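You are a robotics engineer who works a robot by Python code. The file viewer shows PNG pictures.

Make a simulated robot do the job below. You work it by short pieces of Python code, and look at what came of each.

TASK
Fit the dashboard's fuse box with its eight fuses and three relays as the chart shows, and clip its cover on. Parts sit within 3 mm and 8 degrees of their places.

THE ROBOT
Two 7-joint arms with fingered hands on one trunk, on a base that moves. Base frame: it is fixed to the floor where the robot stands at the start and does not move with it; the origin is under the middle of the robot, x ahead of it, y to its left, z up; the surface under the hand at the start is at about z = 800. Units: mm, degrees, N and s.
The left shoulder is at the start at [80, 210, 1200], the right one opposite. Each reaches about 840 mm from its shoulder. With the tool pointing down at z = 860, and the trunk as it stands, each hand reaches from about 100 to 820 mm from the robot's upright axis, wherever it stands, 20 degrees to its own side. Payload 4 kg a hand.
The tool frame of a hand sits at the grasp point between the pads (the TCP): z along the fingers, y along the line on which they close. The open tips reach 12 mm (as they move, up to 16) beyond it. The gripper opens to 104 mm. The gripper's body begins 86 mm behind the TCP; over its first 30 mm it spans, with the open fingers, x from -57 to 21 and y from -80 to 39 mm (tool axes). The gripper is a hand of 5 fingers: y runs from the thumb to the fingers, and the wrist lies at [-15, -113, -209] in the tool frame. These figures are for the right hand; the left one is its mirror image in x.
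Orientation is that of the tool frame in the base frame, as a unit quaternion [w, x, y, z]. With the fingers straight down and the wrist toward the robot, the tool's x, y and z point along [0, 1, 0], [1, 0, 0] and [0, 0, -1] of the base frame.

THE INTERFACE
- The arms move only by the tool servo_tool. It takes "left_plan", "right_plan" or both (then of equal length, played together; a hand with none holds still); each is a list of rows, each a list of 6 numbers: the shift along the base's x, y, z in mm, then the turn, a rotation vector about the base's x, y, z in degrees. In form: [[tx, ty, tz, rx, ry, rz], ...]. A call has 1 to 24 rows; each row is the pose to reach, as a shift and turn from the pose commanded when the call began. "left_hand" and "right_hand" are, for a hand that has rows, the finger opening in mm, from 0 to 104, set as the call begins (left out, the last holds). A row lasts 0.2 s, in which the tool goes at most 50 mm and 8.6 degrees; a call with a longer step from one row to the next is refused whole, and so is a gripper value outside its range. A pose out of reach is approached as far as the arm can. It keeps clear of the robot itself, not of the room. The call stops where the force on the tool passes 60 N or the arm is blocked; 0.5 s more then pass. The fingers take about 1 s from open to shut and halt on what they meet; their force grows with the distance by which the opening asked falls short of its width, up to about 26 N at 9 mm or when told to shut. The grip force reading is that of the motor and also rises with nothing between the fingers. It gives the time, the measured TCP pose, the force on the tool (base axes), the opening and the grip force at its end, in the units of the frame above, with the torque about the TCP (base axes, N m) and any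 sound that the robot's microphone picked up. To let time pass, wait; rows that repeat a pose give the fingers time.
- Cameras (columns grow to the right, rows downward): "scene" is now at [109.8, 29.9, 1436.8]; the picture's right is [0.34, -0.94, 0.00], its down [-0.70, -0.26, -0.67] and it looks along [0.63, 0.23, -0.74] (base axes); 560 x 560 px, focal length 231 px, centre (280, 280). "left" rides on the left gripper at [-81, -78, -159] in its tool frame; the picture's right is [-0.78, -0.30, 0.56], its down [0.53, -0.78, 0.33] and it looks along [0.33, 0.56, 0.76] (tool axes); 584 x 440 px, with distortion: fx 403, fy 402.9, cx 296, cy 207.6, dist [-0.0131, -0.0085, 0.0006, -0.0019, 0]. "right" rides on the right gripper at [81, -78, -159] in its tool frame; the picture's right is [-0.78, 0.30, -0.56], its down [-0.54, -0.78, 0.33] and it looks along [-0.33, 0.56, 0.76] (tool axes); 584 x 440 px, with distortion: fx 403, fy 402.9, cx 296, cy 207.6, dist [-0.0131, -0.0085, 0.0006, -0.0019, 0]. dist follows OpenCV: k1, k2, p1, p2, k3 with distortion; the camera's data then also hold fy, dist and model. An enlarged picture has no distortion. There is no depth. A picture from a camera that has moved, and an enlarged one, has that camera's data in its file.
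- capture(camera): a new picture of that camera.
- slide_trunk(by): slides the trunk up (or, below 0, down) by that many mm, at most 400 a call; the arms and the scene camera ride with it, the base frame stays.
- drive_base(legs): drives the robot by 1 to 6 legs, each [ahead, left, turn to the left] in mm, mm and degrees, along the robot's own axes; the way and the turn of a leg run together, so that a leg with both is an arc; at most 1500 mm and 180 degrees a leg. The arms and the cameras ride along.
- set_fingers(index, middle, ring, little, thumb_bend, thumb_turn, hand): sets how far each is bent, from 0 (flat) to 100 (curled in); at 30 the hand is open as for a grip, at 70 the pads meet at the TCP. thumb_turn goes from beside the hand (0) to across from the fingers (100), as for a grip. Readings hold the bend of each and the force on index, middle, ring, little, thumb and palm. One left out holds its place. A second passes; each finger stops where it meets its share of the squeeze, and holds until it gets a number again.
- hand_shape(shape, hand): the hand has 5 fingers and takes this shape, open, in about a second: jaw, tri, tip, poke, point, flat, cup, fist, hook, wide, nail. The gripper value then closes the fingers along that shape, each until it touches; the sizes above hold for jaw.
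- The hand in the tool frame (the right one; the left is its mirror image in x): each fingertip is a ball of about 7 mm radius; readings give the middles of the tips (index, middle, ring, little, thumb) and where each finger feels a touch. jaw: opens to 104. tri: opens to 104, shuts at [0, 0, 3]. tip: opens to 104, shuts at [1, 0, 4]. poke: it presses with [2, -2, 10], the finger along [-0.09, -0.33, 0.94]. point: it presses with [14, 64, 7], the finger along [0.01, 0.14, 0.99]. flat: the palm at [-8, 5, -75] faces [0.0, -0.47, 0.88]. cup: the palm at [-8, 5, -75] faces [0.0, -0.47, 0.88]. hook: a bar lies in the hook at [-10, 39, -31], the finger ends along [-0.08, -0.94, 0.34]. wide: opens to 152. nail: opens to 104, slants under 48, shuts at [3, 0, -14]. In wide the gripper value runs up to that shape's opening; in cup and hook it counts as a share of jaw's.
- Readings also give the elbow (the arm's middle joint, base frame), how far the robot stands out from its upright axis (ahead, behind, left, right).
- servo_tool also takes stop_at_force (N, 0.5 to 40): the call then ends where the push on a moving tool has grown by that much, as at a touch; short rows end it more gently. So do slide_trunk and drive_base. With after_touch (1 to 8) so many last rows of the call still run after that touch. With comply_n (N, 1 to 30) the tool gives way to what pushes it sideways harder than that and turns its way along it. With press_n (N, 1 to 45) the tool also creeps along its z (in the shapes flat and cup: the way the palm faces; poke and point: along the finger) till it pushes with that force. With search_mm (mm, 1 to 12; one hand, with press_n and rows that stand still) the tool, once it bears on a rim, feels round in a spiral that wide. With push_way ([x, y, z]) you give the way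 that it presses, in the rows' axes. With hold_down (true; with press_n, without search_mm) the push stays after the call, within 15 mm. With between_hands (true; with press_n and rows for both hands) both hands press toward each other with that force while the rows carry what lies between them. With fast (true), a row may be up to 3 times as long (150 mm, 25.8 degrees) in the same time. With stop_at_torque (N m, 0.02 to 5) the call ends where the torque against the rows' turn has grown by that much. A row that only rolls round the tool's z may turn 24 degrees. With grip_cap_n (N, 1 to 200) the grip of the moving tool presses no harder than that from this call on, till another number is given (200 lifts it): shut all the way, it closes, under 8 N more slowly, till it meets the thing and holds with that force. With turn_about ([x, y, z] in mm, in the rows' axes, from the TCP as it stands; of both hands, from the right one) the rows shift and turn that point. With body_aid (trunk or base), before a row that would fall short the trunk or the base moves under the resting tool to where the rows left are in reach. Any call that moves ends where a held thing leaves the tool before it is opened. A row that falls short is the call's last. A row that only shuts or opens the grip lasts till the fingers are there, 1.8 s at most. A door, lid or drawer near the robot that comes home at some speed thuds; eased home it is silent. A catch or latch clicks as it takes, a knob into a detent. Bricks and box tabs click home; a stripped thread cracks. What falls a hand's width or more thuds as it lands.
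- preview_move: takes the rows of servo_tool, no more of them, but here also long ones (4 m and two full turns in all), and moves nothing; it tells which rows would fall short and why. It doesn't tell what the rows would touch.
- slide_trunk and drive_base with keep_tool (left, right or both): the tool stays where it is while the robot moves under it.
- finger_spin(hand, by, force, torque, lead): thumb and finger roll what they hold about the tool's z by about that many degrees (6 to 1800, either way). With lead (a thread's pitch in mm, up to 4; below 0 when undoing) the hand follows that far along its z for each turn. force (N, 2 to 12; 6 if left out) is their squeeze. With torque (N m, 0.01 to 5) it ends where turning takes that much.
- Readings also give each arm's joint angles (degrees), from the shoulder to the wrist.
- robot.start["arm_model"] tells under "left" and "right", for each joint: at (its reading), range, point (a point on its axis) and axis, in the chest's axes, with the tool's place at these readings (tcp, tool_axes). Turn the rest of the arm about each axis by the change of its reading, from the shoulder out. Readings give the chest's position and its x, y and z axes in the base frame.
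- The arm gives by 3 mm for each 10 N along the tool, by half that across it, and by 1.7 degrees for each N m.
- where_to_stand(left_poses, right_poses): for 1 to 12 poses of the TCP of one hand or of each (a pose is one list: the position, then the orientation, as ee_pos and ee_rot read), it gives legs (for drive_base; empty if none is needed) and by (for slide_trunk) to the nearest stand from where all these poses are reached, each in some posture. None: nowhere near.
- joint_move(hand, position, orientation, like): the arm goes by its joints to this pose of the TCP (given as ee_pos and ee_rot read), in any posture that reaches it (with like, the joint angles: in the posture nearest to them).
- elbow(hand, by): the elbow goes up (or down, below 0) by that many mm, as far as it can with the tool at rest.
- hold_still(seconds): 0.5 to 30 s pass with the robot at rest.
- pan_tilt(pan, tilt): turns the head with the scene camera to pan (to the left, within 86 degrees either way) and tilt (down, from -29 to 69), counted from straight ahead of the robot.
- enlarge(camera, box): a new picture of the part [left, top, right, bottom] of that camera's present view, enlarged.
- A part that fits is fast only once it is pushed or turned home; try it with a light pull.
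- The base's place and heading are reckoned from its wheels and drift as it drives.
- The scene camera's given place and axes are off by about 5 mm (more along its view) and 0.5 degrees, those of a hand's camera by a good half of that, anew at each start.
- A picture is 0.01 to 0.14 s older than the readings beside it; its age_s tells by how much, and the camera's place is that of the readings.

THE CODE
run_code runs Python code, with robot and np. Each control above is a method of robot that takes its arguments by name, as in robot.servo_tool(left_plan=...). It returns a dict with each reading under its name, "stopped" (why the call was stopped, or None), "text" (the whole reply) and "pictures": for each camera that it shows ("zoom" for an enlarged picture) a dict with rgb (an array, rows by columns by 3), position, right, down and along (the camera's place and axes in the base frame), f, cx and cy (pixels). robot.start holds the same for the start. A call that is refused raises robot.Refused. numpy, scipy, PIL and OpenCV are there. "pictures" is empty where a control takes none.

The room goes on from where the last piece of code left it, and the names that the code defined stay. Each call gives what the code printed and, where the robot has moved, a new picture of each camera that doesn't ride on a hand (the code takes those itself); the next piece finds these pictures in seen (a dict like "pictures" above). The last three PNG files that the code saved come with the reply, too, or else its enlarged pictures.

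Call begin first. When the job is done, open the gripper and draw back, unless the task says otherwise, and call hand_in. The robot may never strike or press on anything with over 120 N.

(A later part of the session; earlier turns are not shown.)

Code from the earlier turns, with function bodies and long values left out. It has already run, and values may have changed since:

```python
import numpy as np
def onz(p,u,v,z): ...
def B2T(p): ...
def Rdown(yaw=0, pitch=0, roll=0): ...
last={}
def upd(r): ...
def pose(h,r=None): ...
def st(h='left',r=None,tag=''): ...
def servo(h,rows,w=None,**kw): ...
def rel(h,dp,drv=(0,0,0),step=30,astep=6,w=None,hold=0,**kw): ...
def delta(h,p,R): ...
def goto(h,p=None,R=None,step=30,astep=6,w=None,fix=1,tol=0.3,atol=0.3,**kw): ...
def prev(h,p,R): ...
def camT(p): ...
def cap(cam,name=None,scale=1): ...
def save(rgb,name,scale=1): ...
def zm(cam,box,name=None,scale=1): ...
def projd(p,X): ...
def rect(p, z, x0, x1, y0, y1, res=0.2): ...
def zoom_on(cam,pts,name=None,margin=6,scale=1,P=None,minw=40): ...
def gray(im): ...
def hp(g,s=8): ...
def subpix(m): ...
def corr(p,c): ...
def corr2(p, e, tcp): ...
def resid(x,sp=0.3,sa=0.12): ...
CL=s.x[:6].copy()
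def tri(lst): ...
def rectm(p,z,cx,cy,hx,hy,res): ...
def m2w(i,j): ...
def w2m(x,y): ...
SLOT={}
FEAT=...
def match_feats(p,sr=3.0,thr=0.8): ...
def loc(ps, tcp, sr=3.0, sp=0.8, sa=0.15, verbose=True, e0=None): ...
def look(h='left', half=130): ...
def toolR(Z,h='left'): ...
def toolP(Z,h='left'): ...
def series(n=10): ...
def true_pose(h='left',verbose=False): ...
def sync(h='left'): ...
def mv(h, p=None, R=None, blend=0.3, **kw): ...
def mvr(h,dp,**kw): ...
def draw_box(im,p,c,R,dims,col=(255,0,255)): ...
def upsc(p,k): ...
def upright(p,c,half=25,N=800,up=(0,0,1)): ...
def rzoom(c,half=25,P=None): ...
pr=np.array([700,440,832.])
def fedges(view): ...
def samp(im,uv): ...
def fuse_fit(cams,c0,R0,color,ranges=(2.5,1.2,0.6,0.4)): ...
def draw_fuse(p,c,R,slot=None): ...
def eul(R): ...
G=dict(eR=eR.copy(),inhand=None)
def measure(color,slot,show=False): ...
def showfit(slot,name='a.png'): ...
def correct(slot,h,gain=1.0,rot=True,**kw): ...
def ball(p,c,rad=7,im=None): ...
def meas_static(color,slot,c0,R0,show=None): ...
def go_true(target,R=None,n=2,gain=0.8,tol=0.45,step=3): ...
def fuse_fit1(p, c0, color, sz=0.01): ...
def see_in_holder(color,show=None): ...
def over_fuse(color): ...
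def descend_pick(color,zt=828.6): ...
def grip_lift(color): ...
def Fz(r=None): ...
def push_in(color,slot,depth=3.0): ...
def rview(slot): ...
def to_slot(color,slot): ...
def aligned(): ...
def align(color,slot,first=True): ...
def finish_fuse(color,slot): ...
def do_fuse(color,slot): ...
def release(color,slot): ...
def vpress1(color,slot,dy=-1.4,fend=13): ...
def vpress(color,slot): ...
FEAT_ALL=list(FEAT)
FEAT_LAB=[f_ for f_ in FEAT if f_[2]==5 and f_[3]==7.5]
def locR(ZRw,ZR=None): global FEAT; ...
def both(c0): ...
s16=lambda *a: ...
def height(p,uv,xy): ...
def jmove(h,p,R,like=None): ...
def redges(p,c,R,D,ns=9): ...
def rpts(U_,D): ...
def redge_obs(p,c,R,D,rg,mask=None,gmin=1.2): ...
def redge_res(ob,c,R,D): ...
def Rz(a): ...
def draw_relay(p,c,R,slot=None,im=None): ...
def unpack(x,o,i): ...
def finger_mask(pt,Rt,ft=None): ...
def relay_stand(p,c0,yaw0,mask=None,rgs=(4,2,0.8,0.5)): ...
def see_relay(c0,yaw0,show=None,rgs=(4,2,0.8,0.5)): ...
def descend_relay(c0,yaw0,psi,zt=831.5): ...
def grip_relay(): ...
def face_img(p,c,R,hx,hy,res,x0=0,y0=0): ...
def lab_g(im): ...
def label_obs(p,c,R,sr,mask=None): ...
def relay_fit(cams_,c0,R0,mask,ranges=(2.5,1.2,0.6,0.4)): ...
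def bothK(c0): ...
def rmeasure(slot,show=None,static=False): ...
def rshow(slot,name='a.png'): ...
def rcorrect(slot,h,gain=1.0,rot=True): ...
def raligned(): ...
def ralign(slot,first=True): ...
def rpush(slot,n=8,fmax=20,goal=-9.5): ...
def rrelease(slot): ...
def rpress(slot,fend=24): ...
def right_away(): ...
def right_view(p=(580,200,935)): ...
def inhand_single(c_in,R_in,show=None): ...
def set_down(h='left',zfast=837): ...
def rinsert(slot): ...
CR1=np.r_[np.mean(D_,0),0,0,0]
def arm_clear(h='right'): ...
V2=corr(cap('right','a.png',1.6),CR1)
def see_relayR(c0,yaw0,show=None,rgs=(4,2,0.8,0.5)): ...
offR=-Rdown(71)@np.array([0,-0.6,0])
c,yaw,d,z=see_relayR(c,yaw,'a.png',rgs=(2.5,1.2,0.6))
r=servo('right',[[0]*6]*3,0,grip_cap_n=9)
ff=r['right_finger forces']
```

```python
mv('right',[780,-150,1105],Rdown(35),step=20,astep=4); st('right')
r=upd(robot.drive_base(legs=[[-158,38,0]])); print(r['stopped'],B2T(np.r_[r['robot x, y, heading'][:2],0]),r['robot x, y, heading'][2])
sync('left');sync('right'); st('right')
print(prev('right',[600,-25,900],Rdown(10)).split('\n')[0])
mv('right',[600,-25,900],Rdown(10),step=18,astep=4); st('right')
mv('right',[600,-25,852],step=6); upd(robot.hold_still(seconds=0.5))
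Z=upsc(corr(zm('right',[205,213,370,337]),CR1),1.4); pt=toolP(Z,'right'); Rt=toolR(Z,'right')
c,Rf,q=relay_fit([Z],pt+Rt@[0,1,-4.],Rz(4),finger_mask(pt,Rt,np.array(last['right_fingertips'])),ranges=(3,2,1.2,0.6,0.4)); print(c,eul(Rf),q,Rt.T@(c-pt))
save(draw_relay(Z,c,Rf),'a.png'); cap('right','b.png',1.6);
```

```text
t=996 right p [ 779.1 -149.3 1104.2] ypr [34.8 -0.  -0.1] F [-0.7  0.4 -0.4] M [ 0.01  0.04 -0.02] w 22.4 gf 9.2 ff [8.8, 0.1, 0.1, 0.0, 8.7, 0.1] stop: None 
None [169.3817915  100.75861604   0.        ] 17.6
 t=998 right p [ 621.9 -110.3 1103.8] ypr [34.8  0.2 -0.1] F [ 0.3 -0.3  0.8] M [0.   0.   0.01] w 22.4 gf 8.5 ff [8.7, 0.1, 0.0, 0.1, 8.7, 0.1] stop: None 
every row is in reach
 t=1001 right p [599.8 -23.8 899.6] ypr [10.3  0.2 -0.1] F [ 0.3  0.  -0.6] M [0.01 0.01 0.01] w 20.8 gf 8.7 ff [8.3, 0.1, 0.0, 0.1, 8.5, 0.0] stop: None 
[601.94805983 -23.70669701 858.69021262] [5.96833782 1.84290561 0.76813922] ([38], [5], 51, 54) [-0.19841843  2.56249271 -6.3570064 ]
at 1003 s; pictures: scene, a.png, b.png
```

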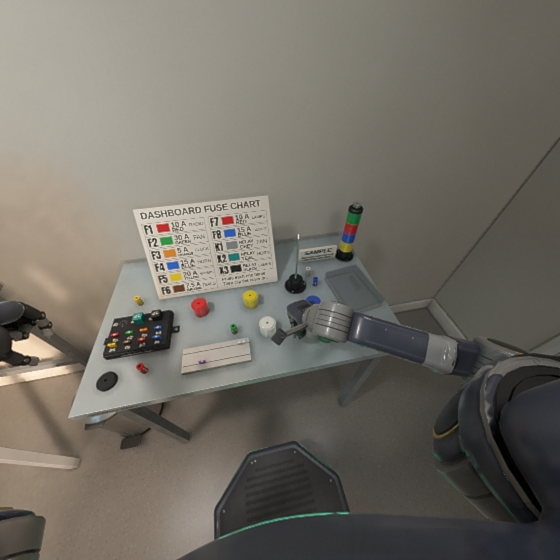

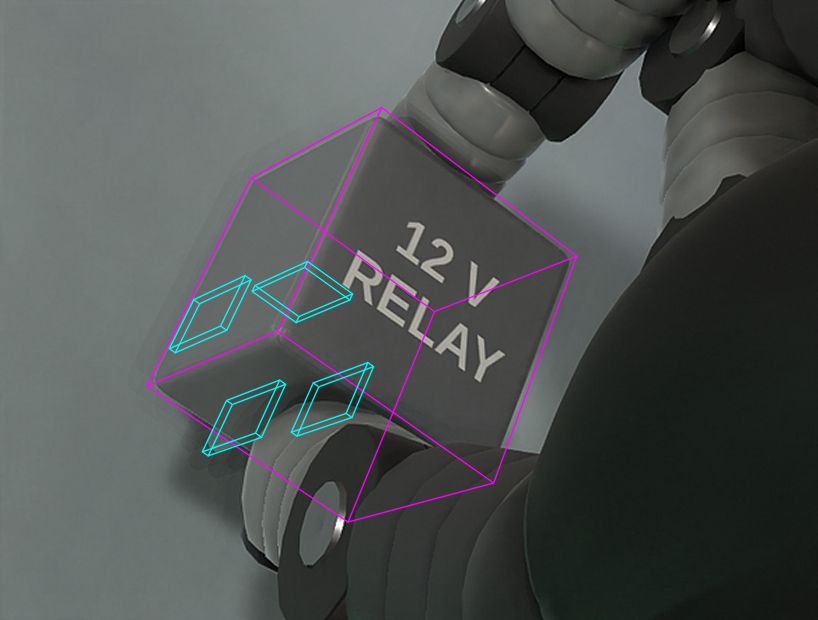

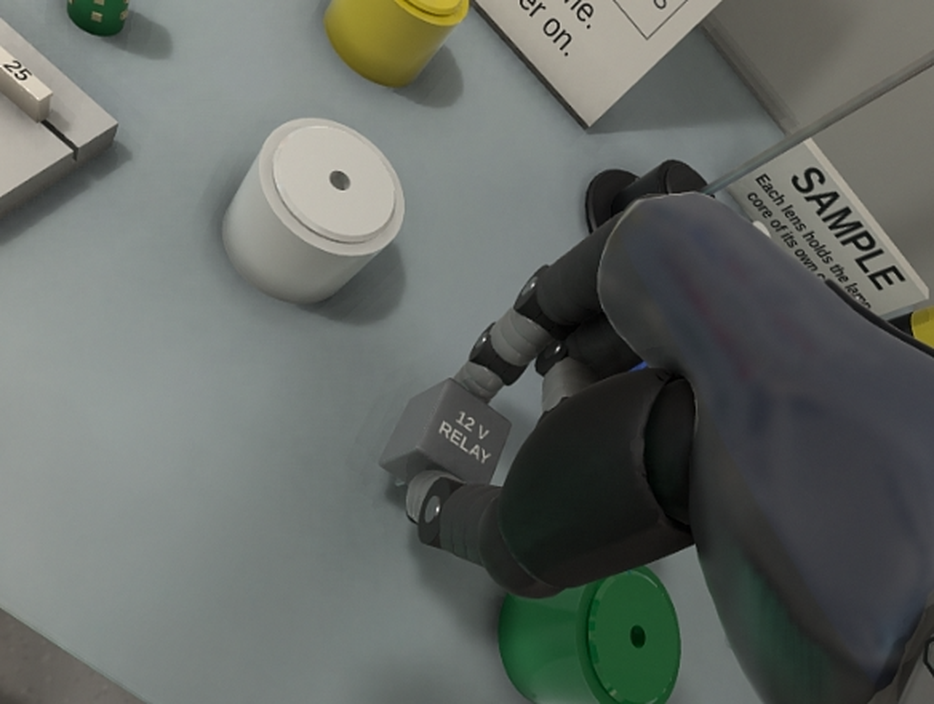

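```python
set_down('right',836)
c,yaw,d,z=see_relayR([602,-24,836],5,'c.png')
mv('right',[600,-25,930],step=10); mv('right',[540,-200,1060],Rdown(0),step=25); mv('right',[500,-340,1100],Rdown(-20)); st('right')
r=servo('right',[[0]*6]*2,104,grip_cap_n=200); upd(robot.hand_shape(shape='jaw',hand='right'))
sync('left'); mv('left',[620,250,960],Rdown(0),step=25); mv('left',[c[0],c[1],915],Rdown(yaw),step=25,w=42); st()
c,yaw=descend_relay(c,yaw,yaw,zt=832)
```

```text
STOPPED stopped in row 11 (right hand): the force on the tool changed by as much as was asked; the commanded pose now lies on the row's line, as far along as the tool got
 t=1007 right p [600.3 -24.4 830.6] ypr [10.3  0.2 -0.1] F [-0.5 -0.4  0.9] M [-0.01  0.   -0.04] w 22.7 gf 8.9 ff [8.7, 0.0, 0.0, 0.0, 8.5, 0.0] stop: stopped in row 11 (right hand): the force on the tool changed by as much as was asked; the commanded pose now lies on the row's line, as far along as the tool got 
 t=1011 right p [601.4 -24.4 832.1] ypr [10.3  0.2 -0.1] F [0.1 0.2 0. ] M [-0.01  0.    0.02] w 42.4 gf 0.1 ff [0.1, 0.1, 0.0, 0.0, 0.1, 0.0] stop: None 
 relay [602.9 -24.  836. ] 4.4 (43, 34) tcp [600.4 -23.8 855.1] [599.3 -25.1 857.3] in tool [-0.6  2.5 19.1]
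 t=1020 right p [ 499.4 -338.9 1099.1] ypr [-19.8   0.1  -0.2] F [-0.1  0.1  0. ] M [-0.03 -0.   -0.02] w 42.1 gf 0.0 ff [0.0, 0.0, 0.0, 0.0, 0.1, 0.0] stop: None 
 t=1032 left p [601.3 -24.7 915.4] ypr [ 4.5  0.  -0.2] F [0. 0. 0.] M [-0.03  0.01  0.01] w 41.8 gf 0.0 ff [0.0, 0.0, 0.0, 0.1, 0.1, 0.0] stop: None 
 relay [602.8 -22.7 836. ] 4.4 (43, 43) tcp [603.8 -24.8 866.8] [603.9 -26.3 866. ] in tool [ 2.2 -0.8 30.8]
 relay [603.1 -23.3 836. ] 4.5 (44, 44) tcp [604.4 -22.2 845.9] [603.6 -22.  846.7] in tool [-0.9 -1.4  9.9]
 relay [602.6 -23.3 836. ] 4.2 (53, 53) tcp [603.2 -23.2 831.1] [602.8 -24.4 831.2] in tool [-0.1 -0.6 -4.9]
 t=1040 left p [602.8 -24.4 831.2] ypr [ 4.5  0.1 -0.1] F [ 0.1  0.8 -0.3] M [ 0.02 -0.01  0.01] w 41.8 gf 0.0 ff [0.1, 0.0, 0.0, 0.0, 0.0, 0.0] stop: None 
[[0.4, 29.1, 3.3], [7.7, -4.6, -46.8], [25.0, -7.2, -55.5], [36.3, -8.3, -60.6], [0.8, -28.3, 2.9]]
at 1041 s; pictures: scene, c.png, a.png, b.png
```

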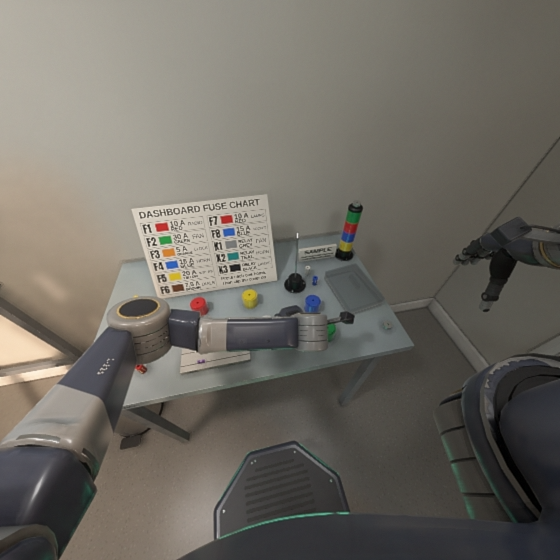

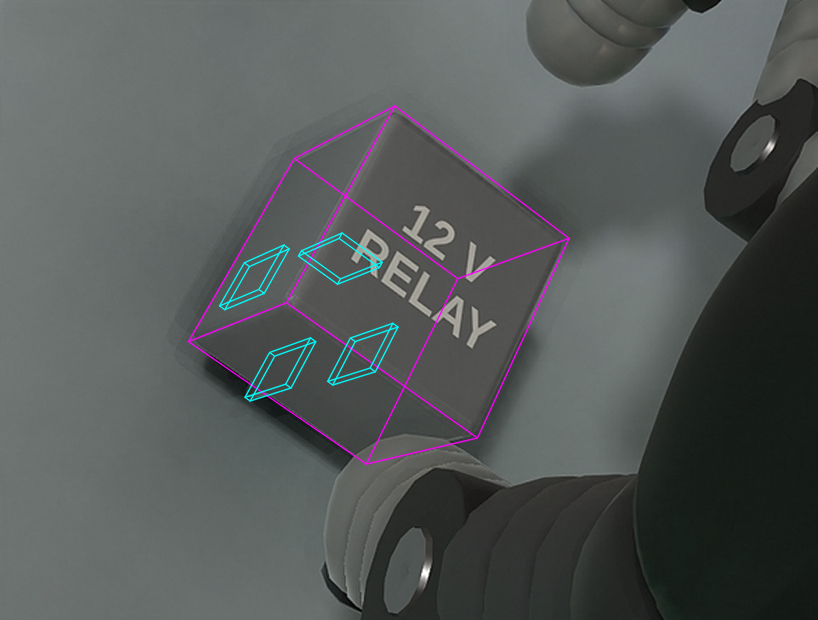

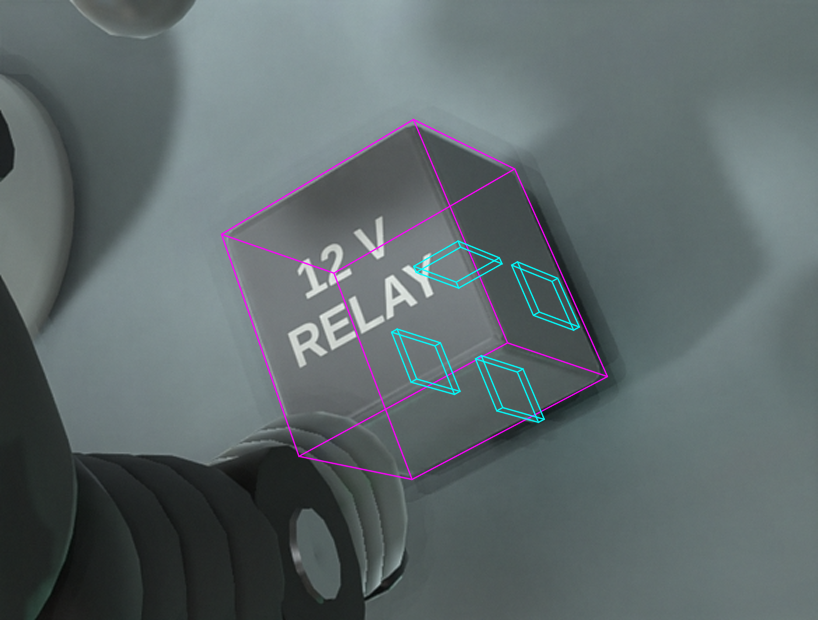

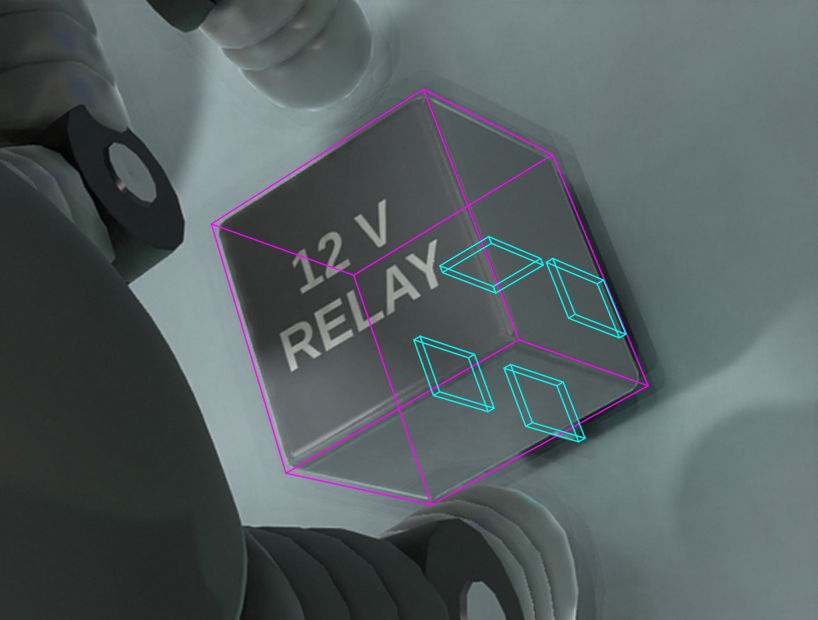

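```python
def locL(ps,p,verbose=False):
    global FEAT
    FEAT=FEAT_LAB
    try: e=loc(ps,p,sr=8,sp=4,sa=0.2,verbose=verbose,e0=G.get('eL'))
    finally: FEAT=FEAT_ALL
    return loc(ps,p,sr=1.5,sp=1.5,sa=0.12,verbose=verbose,e0=e)
def bothK(c0):
    Zw=look('left',150); p=toolP(Zw); Zn=look('left',62); Zx=corr(zm('left',[290,215,584,436]),CL)
    e=locL([Zw,Zn,Zx],p,G.get('verb',False)); G['e']=e
    Zn=corr2(Zn,e,p); pt=toolP(Zn); Rt=toolR(Zn)
    P=cap('right'); ZRw=rzoom([705,440,832],75,P); ZR=rzoom(c0,36,P)
    e2=locR(ZRw,ZR)
    return upsc(Zn,1.4),upright(corr2(ZR,e2,pr),c0,36),pt,Rt
ok=grip_relay(); print(ok)
if ok:
    mv('left',[670,250,915],Rdown(0),step=20); mv('left',[746,487,912],Rdown(0),step=20); st()
    right_view((580,240,935))
    mv('left',[745.5,487,880],Rdown(0),step=6); upd(robot.hold_still(seconds=0.8)); st()
    G['inhand']=(np.array([-0.3,0.8,-6.]),Rdown().T.copy()); G['verb']=True
    rmeasure('K1'); rmeasure('K1','a.png'); save(G['U']['rgb'],'b.png'); G['verb']=False; print(G['eR'])
```

```text
t=1046 left p [602.8 -24.4 831.5] ypr [ 4.5  0.2 -0.1] F [ 0.3 -1.1  0.8] M [0.02 0.02 0.01] w 19.2 gf 6.6 ff [6.0, 0.0, 0.0, 0.1, 6.1, 0.0] stop: None 
[-0.1, 15.5, 4.0] [-0.1, -19.8, 3.2] [[1.0, 10.9, 4.3], None, None, None, [-0.3, -14.9, 4.0]]
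 t=1047 left p [602.8 -24.3 831.4] ypr [ 4.5  0.2 -0.1] F [ 0.6 -0.6 -0.7] M [-0.01  0.01 -0.03] w 19.0 gf 8.9 ff [9.0, 0.1, 0.1, 0.1, 8.9, 0.1] stop: None 
 t=1051 left p [604.5 -22.3 909.1] ypr [ 4.5  0.  -0.2] F [-0.7  0.3 -0.5] M [ 0.03 -0.01  0.04] w 19.1 gf 9.2 ff [8.9, 0.0, 0.0, 0.1, 8.9, 0.0] stop: None 
True
 t=1058 left p [744.7 487.3 910.9] ypr [0.  0.2 0. ] F [-0.4  0.2  0.4] M [ 0.01 -0.03  0.02] w 19.0 gf 8.8 ff [8.7, 0.1, 0.0, 0.0, 8.7, 0.0] stop: None 
off by [ -18.9 -167.4   66.1]
 t=1065 right p [580.3 241.1 935.3] ypr [-0.1 -0.2 90. ] F [ 0.3 -0.2 -0.5] M [ 0.   -0.03 -0.03] w 96.6 gf 0.0 ff [0.0, 0.0, 0.0, 0.0, 0.0, 0.0] stop: None 
 t=1068 left p [746.  487.1 880.7] ypr [0.  0.2 0. ] F [0.1 0.4 0.9] M [0.03 0.01 0.01] w 17.3 gf 8.7 ff [8.8, 0.0, 0.0, 0.0, 8.9, 0.1] stop: None 
loc n 6 e [-0.58  0.99 -0.41  0.   -0.03  0.04] rms 0.002
loc n 11 e [-0.61  0.99 -0.4   0.02 -0.05  0.06] rms 0.009
 tip [-2.35 -1.22 18.46] eul [0.9 1.7 0.5] ([39, 42], [5, 4], 68, 105) inhand [-0.7 -0.6 -6. ] tcp [745.6 486.2 880.4] F [0.1 0.4 0.9]
loc n 6 e [-0.58  0.99 -0.43 -0.   -0.03  0.05] rms 0.002
loc n 11 e [-0.62  0.98 -0.4   0.02 -0.05  0.06] rms 0.006
 tip [-3.42 -1.73 19.12] eul [0.3 3.  0.3] ([39, 41], [5, 5], 63, 106) inhand [-1.1 -0.8 -6.7] tcp [745.6 486.2 880.4] F [0.1 0.4 0.9]
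[-0.64293628  2.10791169 -2.3746124  -0.09757866  0.0642706   0.35510736]
at 1077 s; pictures: scene, a.png, b.png
```

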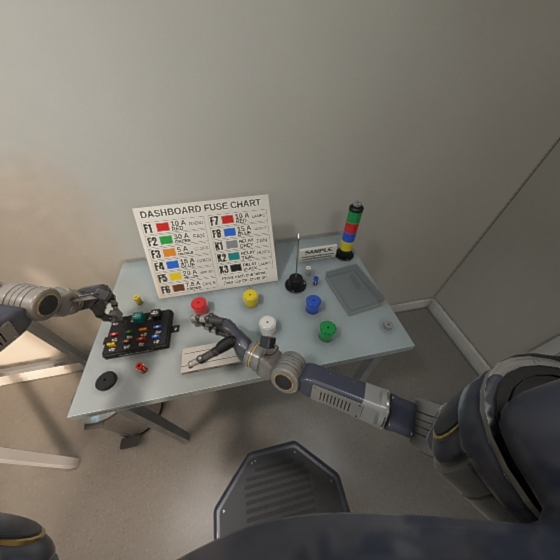

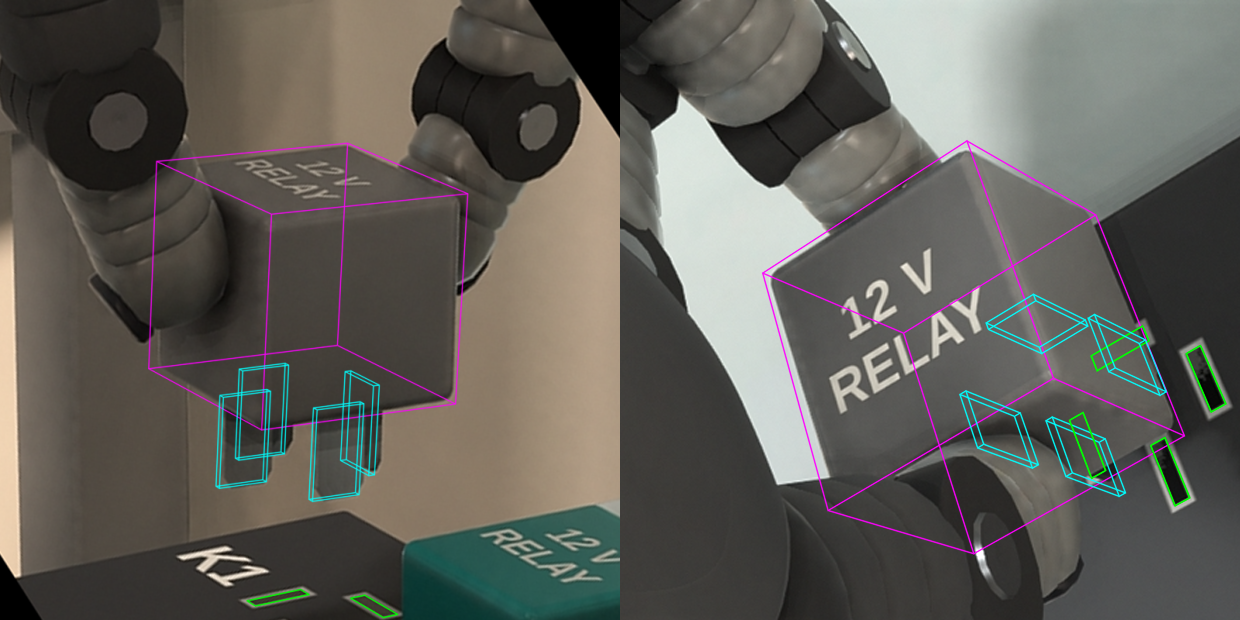

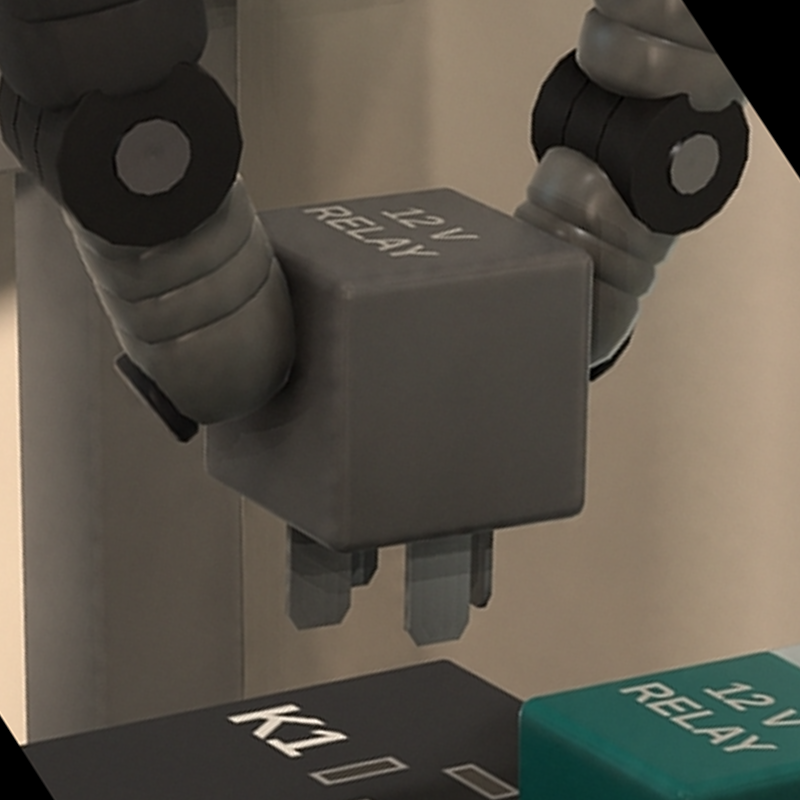

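```python
rel('left',[2.2,1.2,-13],[0,-2,0],step=3); upd(robot.hold_still(seconds=0.6))
for k in range(3): rmeasure('K1'); print(G['e'].round(2),G['eR'].round(2))
rshow('K1'); save(G['U']['rgb'],'b.png')
P=cap('right'); ZRw=rzoom([705,440,832],75,P); print([(m[0][:2].round(),round(m[2],2)) for m in match_feats(corr2(ZRw,G['eR'],pr),1.5)])
```

```text
tip [1.4  0.35 4.92] eul [ 0.  -0.4  0.5] ([38, 41], [5, 5], 74, 105) inhand [-0.6 -0.6 -6. ] tcp [748.2 487.6 866.9] F [-0.1 -0.3  0.3]
[-0.59 -1.18 -0.87 -0.09  0.    0.06] [-0.69  2.01 -2.35 -0.1   0.07  0.33]
 tip [1.26 0.28 4.96] eul [ 0.  -0.3  0.5] ([38, 41], [5, 5], 72, 105) inhand [-0.6 -0.6 -6.1] tcp [748.2 487.6 866.9] F [-0.1 -0.3  0.3]
[-0.59 -1.19 -0.87 -0.09 -0.    0.06] [-0.68  2.07 -2.36 -0.1   0.06  0.34]
 tip [1.29 0.29 4.94] eul [ 0.1 -0.3  0.5] ([38, 41], [5, 5], 71, 105) inhand [-0.6 -0.6 -6.1] tcp [748.2 487.6 866.9] F [-0.1 -0.3  0.3]
[-0.59 -1.19 -0.88 -0.09 -0.    0.06] [-0.69  2.01 -2.34 -0.1   0.07  0.33]
[(array([690., 495.]), 0.93), (array([659., 495.]), 0.95), (array([690., 455.]), 0.94), (array([659., 455.]), 0.95), (array([690., 415.]), 0.95), (array([659., 415.]), 0.95), (array([690., 375.]), 0.96), (array([746., 508.]), 0.8)]
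at 1097 s; pictures: scene, a.png, b.png
```

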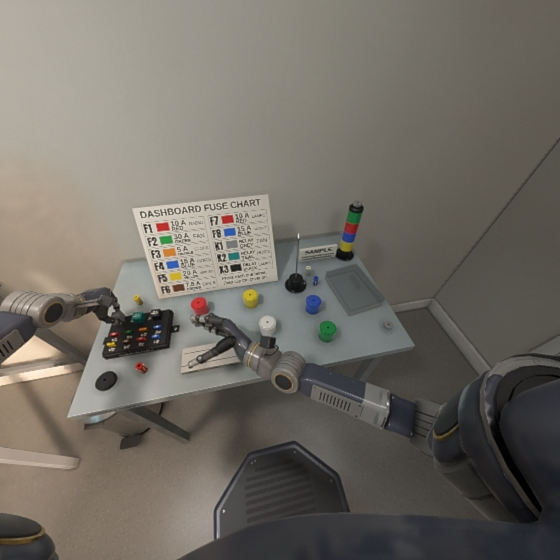

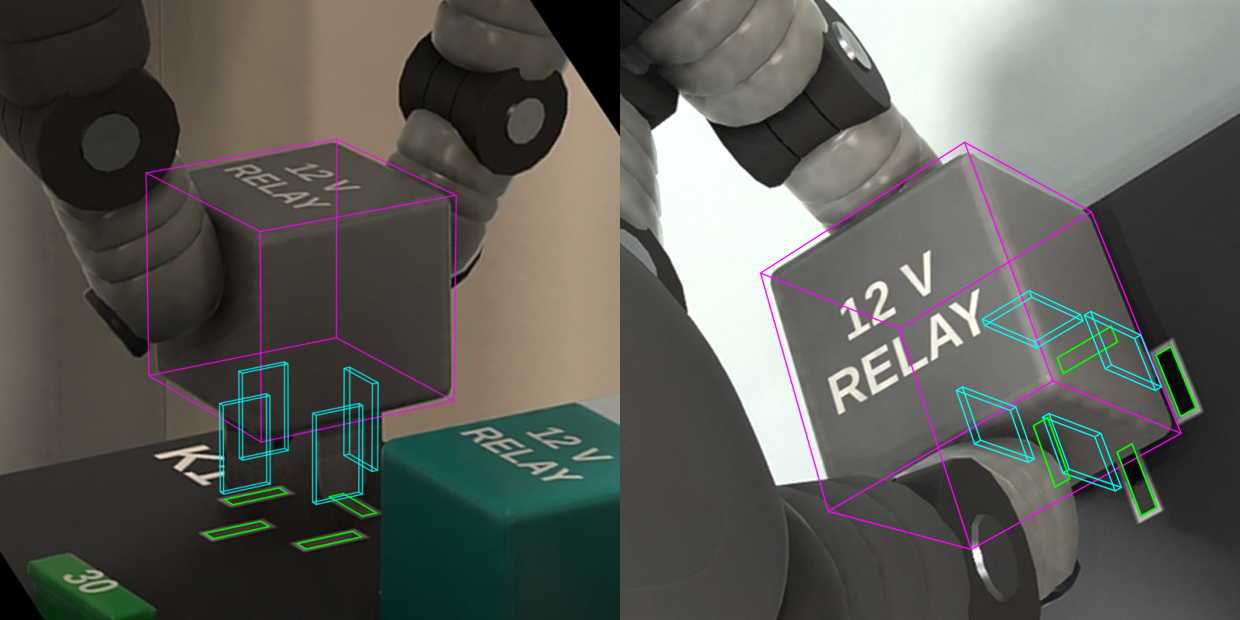

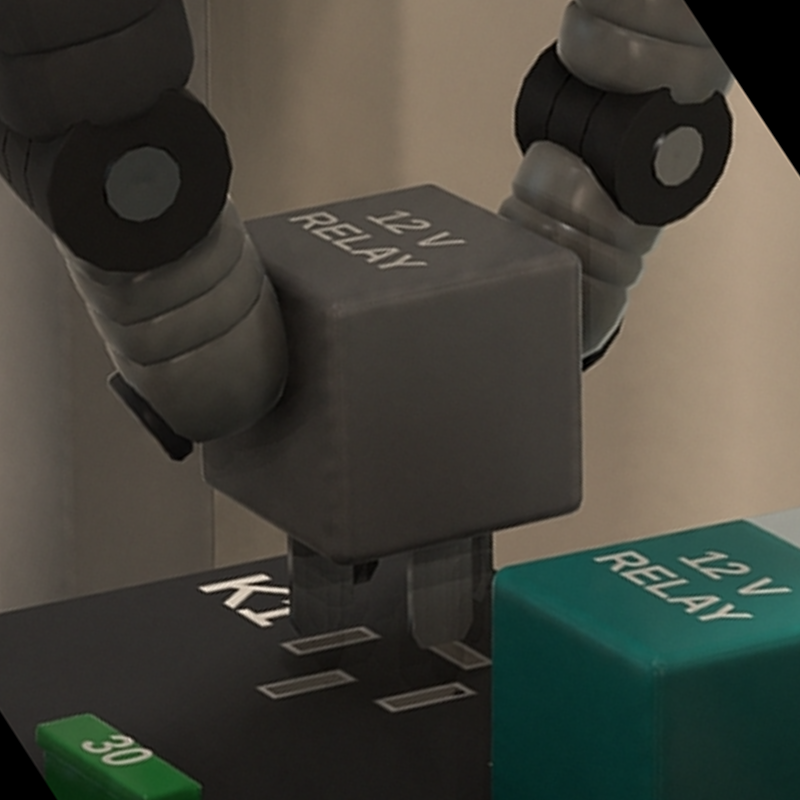

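```python
POFF=np.array([-0.45,-0.05,0]); print(rinsert('K1'))
```

```text
tip [-1.25 -0.07  4.86] eul [ 1.2  0.3 -0.4] ([37, 41], [5, 5], 77, 104) inhand [-0.9 -0.5 -6.3] tcp [746.  487.9 866.6] F [ 0.4 -0.   0.1]
 tip [-0.4   0.8  -0.09] eul [-1.7  0.   0.5] ([38, 39], [5, 5], 72, 103) inhand [-0.3 -0.2 -5.9] tcp [746.3 487.7 862. ] F [-0.  -0.1  0. ]
 tip [-0.69 -0.23  2.02] eul [ 0.9 -0.  -0.6] ([37, 40], [5, 5], 70, 103) inhand [-0.7 -0.3 -6.2] tcp [746.2 487.7 863.8] F [-0.9  1.2  0.2]
 tip [-0.38 -0.29  1.12] eul [-0.1  0.2 -0.2] ([37, 39], [5, 5], 66, 102) inhand [-0.7 -0.4 -6.3] tcp [746.6 487.4 862.9] F [ 0.9 -0.2 -0.8]
 tip [-0.52 -0.04 -1.99] eul [-0.3  0.4  0.6] ([37, 38], [5, 5], 79, 101) inhand [-0.6 -0.2 -6.1] tcp [746.5 487.1 860. ] F [-1.   0.6  0.7]
 tip [-0.51 -0.11 -2.02] eul [-0.7  0.6  0.5] ([36, 38], [5, 5], 76, 100) inhand [-0.8  0.2 -6. ] tcp [746.2 487.3 860. ] F [-0.6  0.2  1.2]
 tip [-0.37 -0.05 -3.12] eul [-0.6  1.   0.1] ([35, 38], [5, 4], 72, 97) inhand [-0.6  0.4 -5.9] tcp [746.4 487.4 859. ] F [-1.2 -1.   3.7]
 tip [-0.22  0.07 -3.4 ] eul [-0.2  0.2 -0.1] ([36, 38], [5, 4], 72, 98) inhand [-0.6  0.4 -6. ] tcp [746.1 487.7 858.6] F [-0.7 -0.6  4.1]
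 tip [-0.35 -0.09 -4.43] eul [-0.8 -0.  -0.4] ([35, 35], [5, 5], 76, 96) inhand [-0.6  0.3 -6.5] tcp [745.9 487.7 857.1] F [-0.8  0.7  7.3]
 tip [-0.41  0.14 -5.55] eul [-0.4  0.8  0.9] ([36, 34], [5, 3], 75, 92) inhand [-1.   0.3 -6.8] tcp [746.4 487.5 855.7] F [-1.3  0.1  8.2]
 tip [-0.45  0.03 -5.83] eul [-0.1  0.5  1. ] ([36, 34], [5, 5], 80, 96) inhand [-1.   0.2 -6.8] tcp [746.2 487.3 855.3] F [-1.4  1.2  9.6]
 tip [-0.38 -0.12 -6.27] eul [-0.6  0.4 -0.9] ([36, 34], [5, 5], 78, 96) inhand [-0.6  0.1 -7.4] tcp [746.4 487.9 854.3] F [-0.6  0.2 12.8]
 tip [-0.4   0.05 -6.73] eul [-0.3  0.   1. ] ([37, 32], [5, 5], 78, 95) inhand [-1.  -0.1 -7.4] tcp [746.3 487.3 853.9] F [-0.9  0.3 14.8]
 tip [-0.34 -0.04 -7.21] eul [-0.3  0.7  0.6] ([36, 33], [5, 5], 75, 95) inhand [-0.8 -0.  -8.2] tcp [746.8 487.4 852.6] F [-1.  -0.3 18.6]
 tip [ -1.76  -1.01 -10.58] eul [1.1 2.2 0.8] ([37, 32], [5, 5], 56, 95) inhand [ -2.   -1.3 -10.8] tcp [747.4 487.4 846.6] F [-2.4  1.3 19.9]
 t=1185 left p [747.6 486.9 852.6] ypr [-0.3 -2.8 -0.1] F [-2.4  1.3 19.9] M [0.03 0.09 0.01] w 17.9 gf 18.3 ff [19.5, 0.0, 0.1, 0.0, 21.6, 0.1] stop: None 
in
at 1188 s; pictures: scene, a.png, b.png
```

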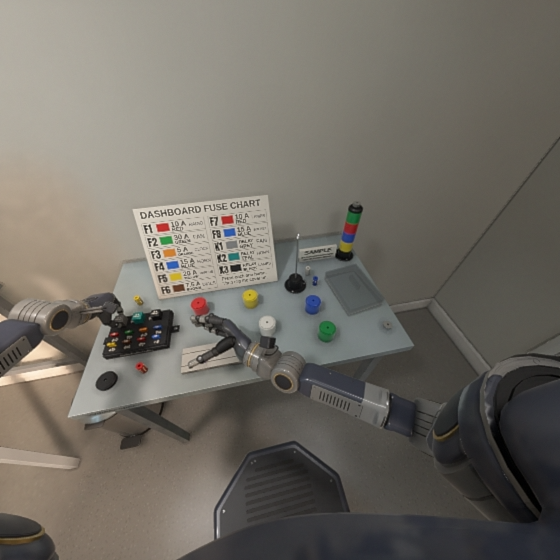

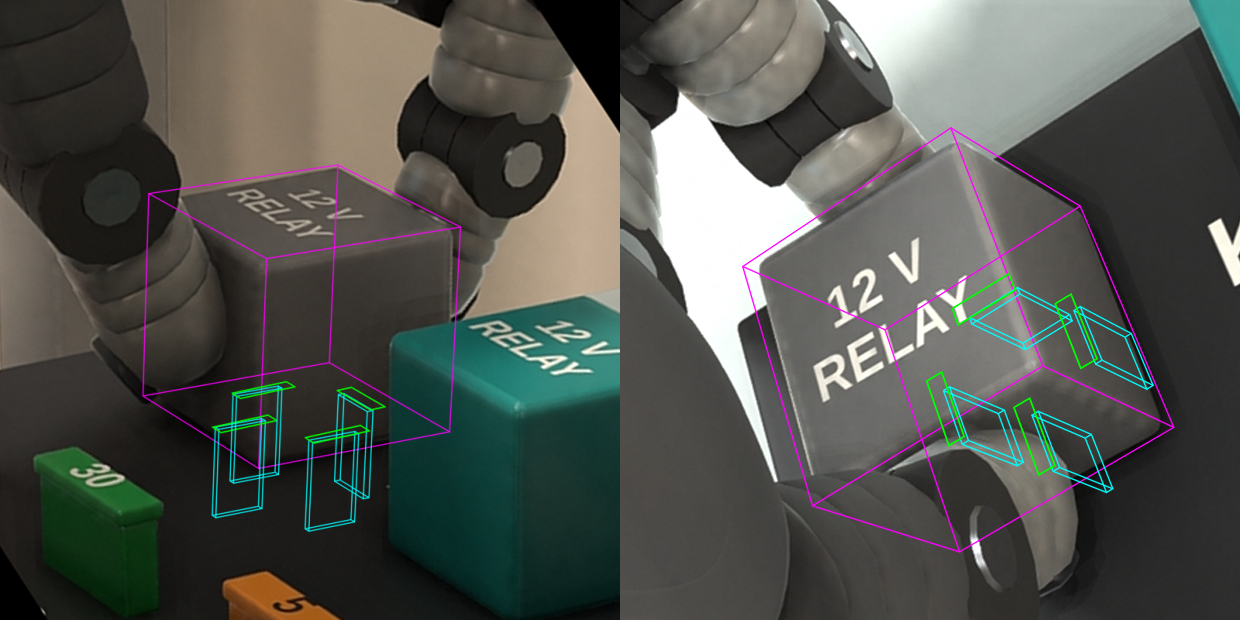

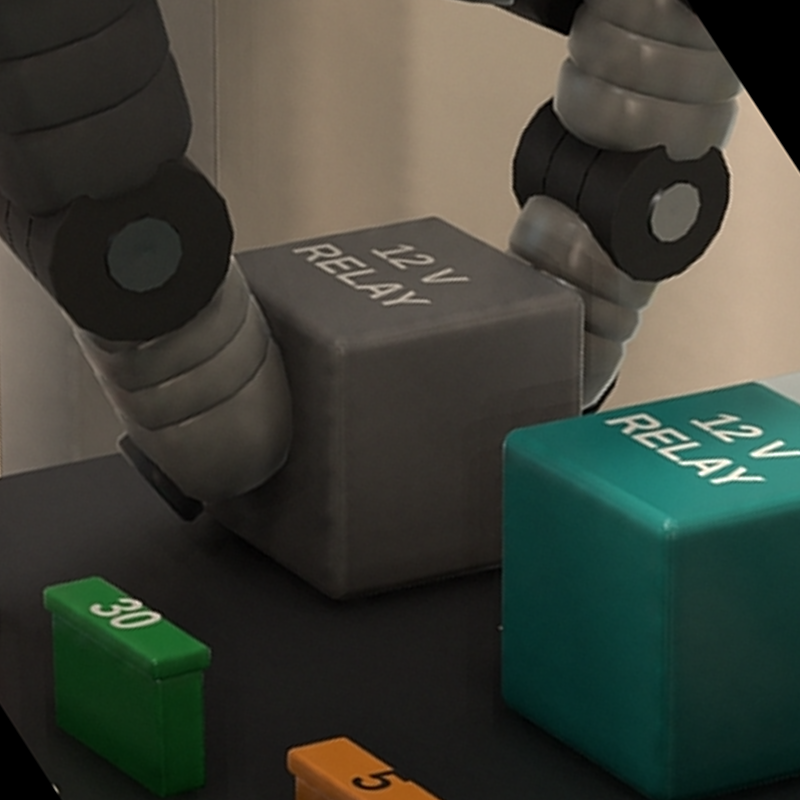

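```python
G['c']=SLOT['K1']+[0,0,24.6]; G['Rf']=np.eye(3)
rrelease('K1'); rpress('K1',22)
mv('left',[735,487,915],Rdown(),step=10); mv('left',[690,520,930],Rdown(),step=15); upd(robot.hold_still(seconds=1))
P=cap('right'); ZRw=rzoom([705,440,832],75,P); e2=locR(ZRw)
Za=corr2(rzoom([746,435,845],60,P),e2,pr); save(upright(Za,[746,435,845],62,1000)['rgb'][200:800],'b.png')
Zb=corr2(rzoom([686,435,838],60,P),e2,pr); save(upright(Zb,[686,435,838],62,1000)['rgb'][200:850],'c.png')
```

```text
t=1194 left p [747.4 488.3 847.6] ypr [-0.3 -2.4 -0.1] F [ 0.2  0.4 -0.3] M [ 0.   -0.03  0.  ] w 34.4 gf 0.0 ff [0.1, 0.0, 0.0, 0.0, 0.0, 0.0] stop: None 
 tip [ -0.18   0.   -11.32] eul [-0.8  0.8  0.3] ([44, 48], [5, 3], 84, 114) inhand [-1.9  1.7 17.4] tcp [744.4 488.7 874. ] F [ 0.1  0.3 -0.6]
[-3.   3.   4.1] [ 0.  -7.6  3.3]
 tip [ -0.03  -0.03 -11.35] eul [-1.1  0.7 -0.1] ([35, 48], [0, 5], 77, 99) inhand [-1.8  1.7 17.4] tcp [744.4 488.7 874. ] F [ 0.6 -0.7  0.5]
 tip [  0.11   0.12 -11.21] eul [-0.9  0.   0.4] ([34, 38], [0, 2], 66, 82) inhand [-0.8 -3.1 13.5] tcp [749.8 487.5 870.2] F [ 0.3  0.1 -0.4]
 tip [  0.24   0.2  -11.11] eul [-1.1 -0.5  0.7] ([33, 34], [0, 0], 67, 73) inhand [-0.9 -2.6 10.6] tcp [749.1 487.5 867.4] F [-0.5 -1.1  0.1]
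 tip [  0.21   0.16 -11.14] eul [-1.1 -0.5  0.7] ([34, 35], [0, 0], 70, 75) inhand [ 0.1 -3.9 10. ] tcp [750.2 486.5 866.8] F [ 0.8 -0.2  4.4]
 tip [  0.13   0.2  -11.26] eul [-1.2 -0.2  0.6] ([34, 35], [0, 0], 68, 75) inhand [ 0.  -3.7 10. ] tcp [750.2 486.7 866.7] F [-1.1  0.2  7. ]
 tip [  0.21   0.24 -11.28] eul [-1.1 -0.3  0.7] ([34, 35], [0, 0], 70, 75) inhand [-0.  -3.6 10. ] tcp [750.1 486.7 866.6] F [ 0.  -0.9  9.6]
 tip [  0.28   0.16 -11.2 ] eul [-1.  -0.5  0.7] ([33, 35], [0, 0], 69, 74) inhand [ 0.3 -4.   9.9] tcp [750.5 486.3 866.6] F [-1.9  0.7 15.6]
 tip [  0.22   0.11 -11.23] eul [-1.1 -0.5  0.6] ([33, 35], [0, 0], 66, 74) inhand [ 0.2 -3.9  9.8] tcp [750.3 486.3 866.5] F [-2.8  0.4 19.9]
 tip [  0.18   0.15 -11.31] eul [-1.2 -0.6  0.3] ([34, 36], [0, 0], 70, 76) inhand [ 0.2 -4.2  9.8] tcp [750.4 486.6 866.5] F [-2.8  0.6 22.6]
head pan, tilt: [-12.1, 47.9] [None, None, None, None, [-2.3, -7.9, 8.8]]
 tip [ -0.13   0.03 -11.56] eul [-0.7  0.7 -0.3] ([42, 48], [5, 5], 92, 116) inhand [-0.8 -2.7 22. ] tcp [749.8 487.8 878.4] F [ 0.1  0.5 -0.1]
at 1275 s; pictures: scene, a.png, b.png, c.png
```

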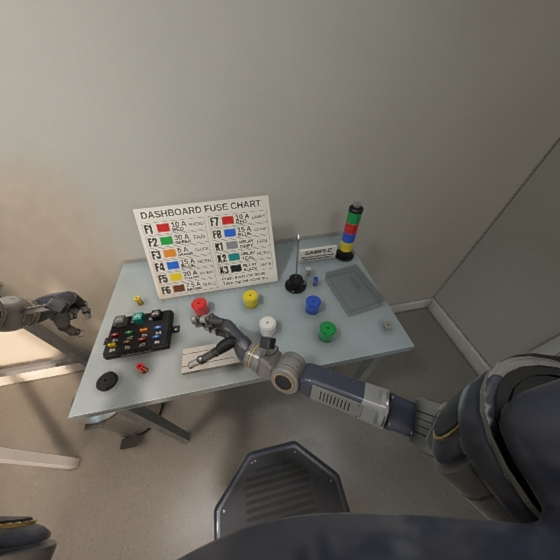

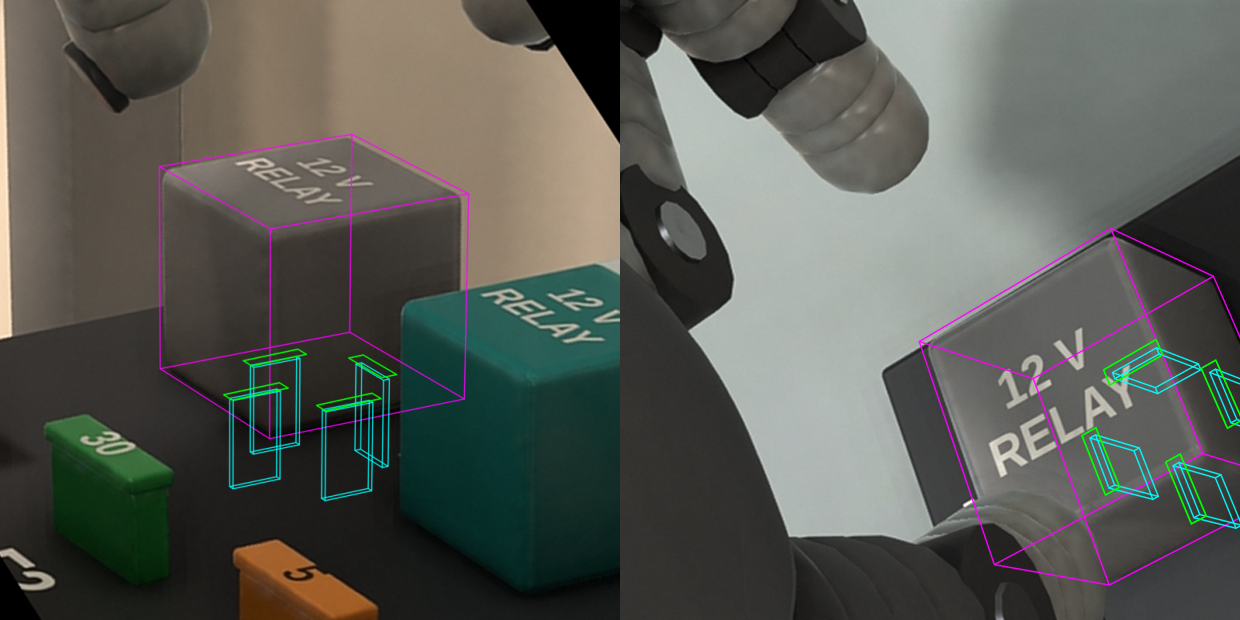

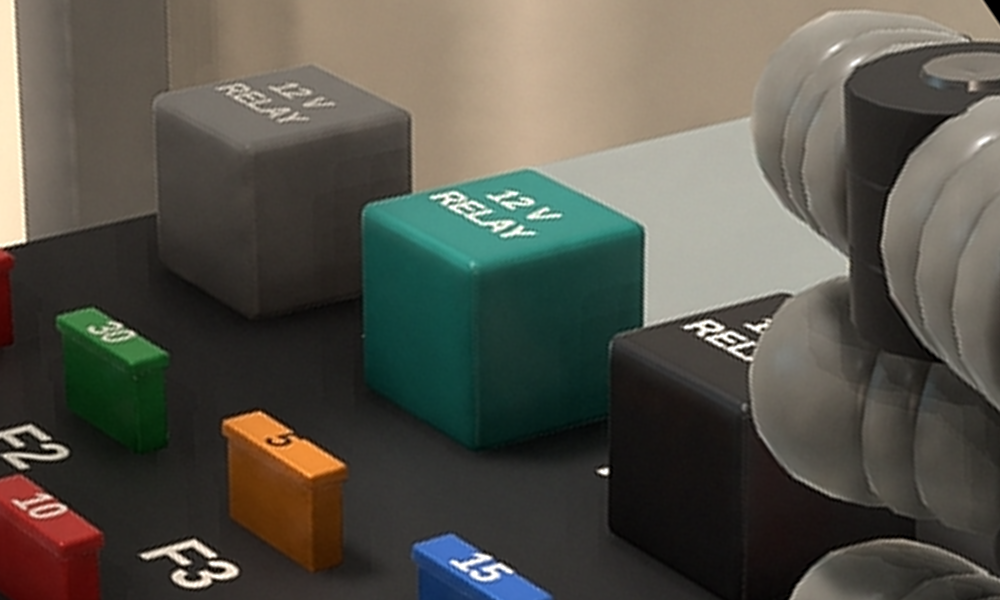

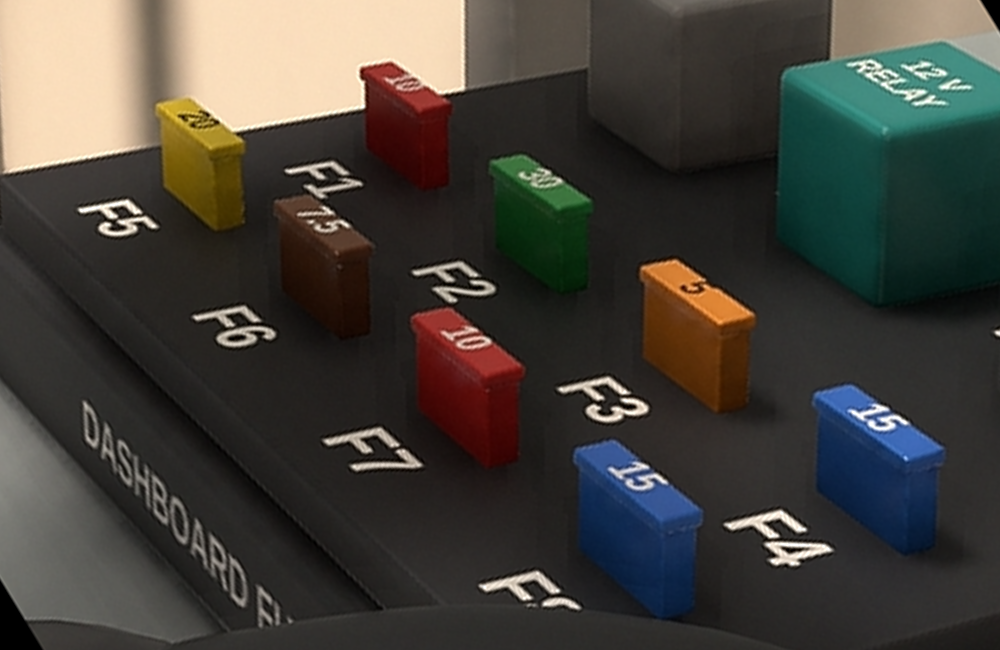

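```python
mv('left',[560,520,1050],Rdown(),step=25)
right_away()
cv_=[]
cpts=np.array([[x,y,820] for x in(650,850) for y in(-200,-350)])
for p,R in [([680,-330,1000],Rdown(0)),([720,-310,990],Rdown(45)),([750,-250,990],Rdown(85))]:
    t=prev('right',p,R).split('\n')[0]; print(t)
    mv('right',p,R,step=20); upd(robot.hold_still(seconds=0.6)); st('right'); arm_clear()
    P=cap('right'); cv_.append(dict(P=corr(P,CR1),Z=corr(zoom_on('right',cpts,P=P),CR1)))
for k,v in enumerate(cv_): save(v['Z']['rgb'],f'c{k}.png',1.6)
```

```text
right hand would fall short: row 16 (row 16: the arm would meet the robot's body; short by 12.0 mm and 6.0 degrees; another posture of the arm reaches the last pose; with body_aid the robot looks for a place from which the rows are in reach)
 t=1289 right p [ 501.9 -340.7 1100.1] ypr [-20.5   0.1   0.1] F [-0.7 -0.3 -0.4] M [0.01 0.01 0.01] w 96.6 gf 0.0 ff [0.0, 0.0, 0.0, 0.0, 0.1, 0.1] stop: None 
[102.6, 73.9, -50.0, 119.2, 75.2, -99.7, 24.1]
every row is in reach
 t=1293 right p [ 678.1 -328.5  999.6] ypr [-0.2  0.   0.3] F [0.2 0.2 0.5] M [ 0.03 -0.01 -0.03] w 96.6 gf 0.1 ff [0.0, 0.0, 0.0, 0.1, 0.0, 0.0] stop: None 
 wrist [ 565. -344. 1209.] elbow [ 297. -380. 1084.] cam [ 600. -248. 1159.] | rod: fore 403.0 cam 298.0 | tower: fore 400.0 [78.0, 67.9, -65.2, 91.6, 64.2, -76.5, 3.8]
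every row is in reach
 t=1297 right p [ 720.3 -308.5  991.2] ypr [45.2  0.   0.1] F [-0.1  0.  -0.1] M [ 0.01  0.03 -0.01] w 96.6 gf 0.0 ff [0.0, 0.0, 0.0, 0.0, 0.1, 0.1] stop: None 
 wrist [ 652. -399. 1200.] elbow [ 365. -367. 1103.] cam [ 608. -307. 1150.] | rod: fore 397.0 cam 328.0 | tower: fore 330.0 [63.2, 72.5, -59.7, 62.7, 89.0, -84.2, -51.9]
every row is in reach
 t=1301 right p [ 749.3 -249.1  989.5] ypr [84.9  0.   0. ] F [ 0.3 -0.5  0.4] M [0.01 0.01 0.02] w 96.6 gf 0.0 ff [0.0, 0.1, 0.0, 0.1, 0.2, 0.0] stop: None 
 wrist [ 754. -363. 1198.] elbow [ 459. -317. 1145.] cam [ 662. -320. 1148.] | rod: fore 336.0 cam 308.0 | tower: fore 239.0 [42.0, 80.5, -59.1, 34.6, 96.4, -101.1, -90.4]
at 1302 s; pictures: scene, c0.png, c1.png, c2.png
```

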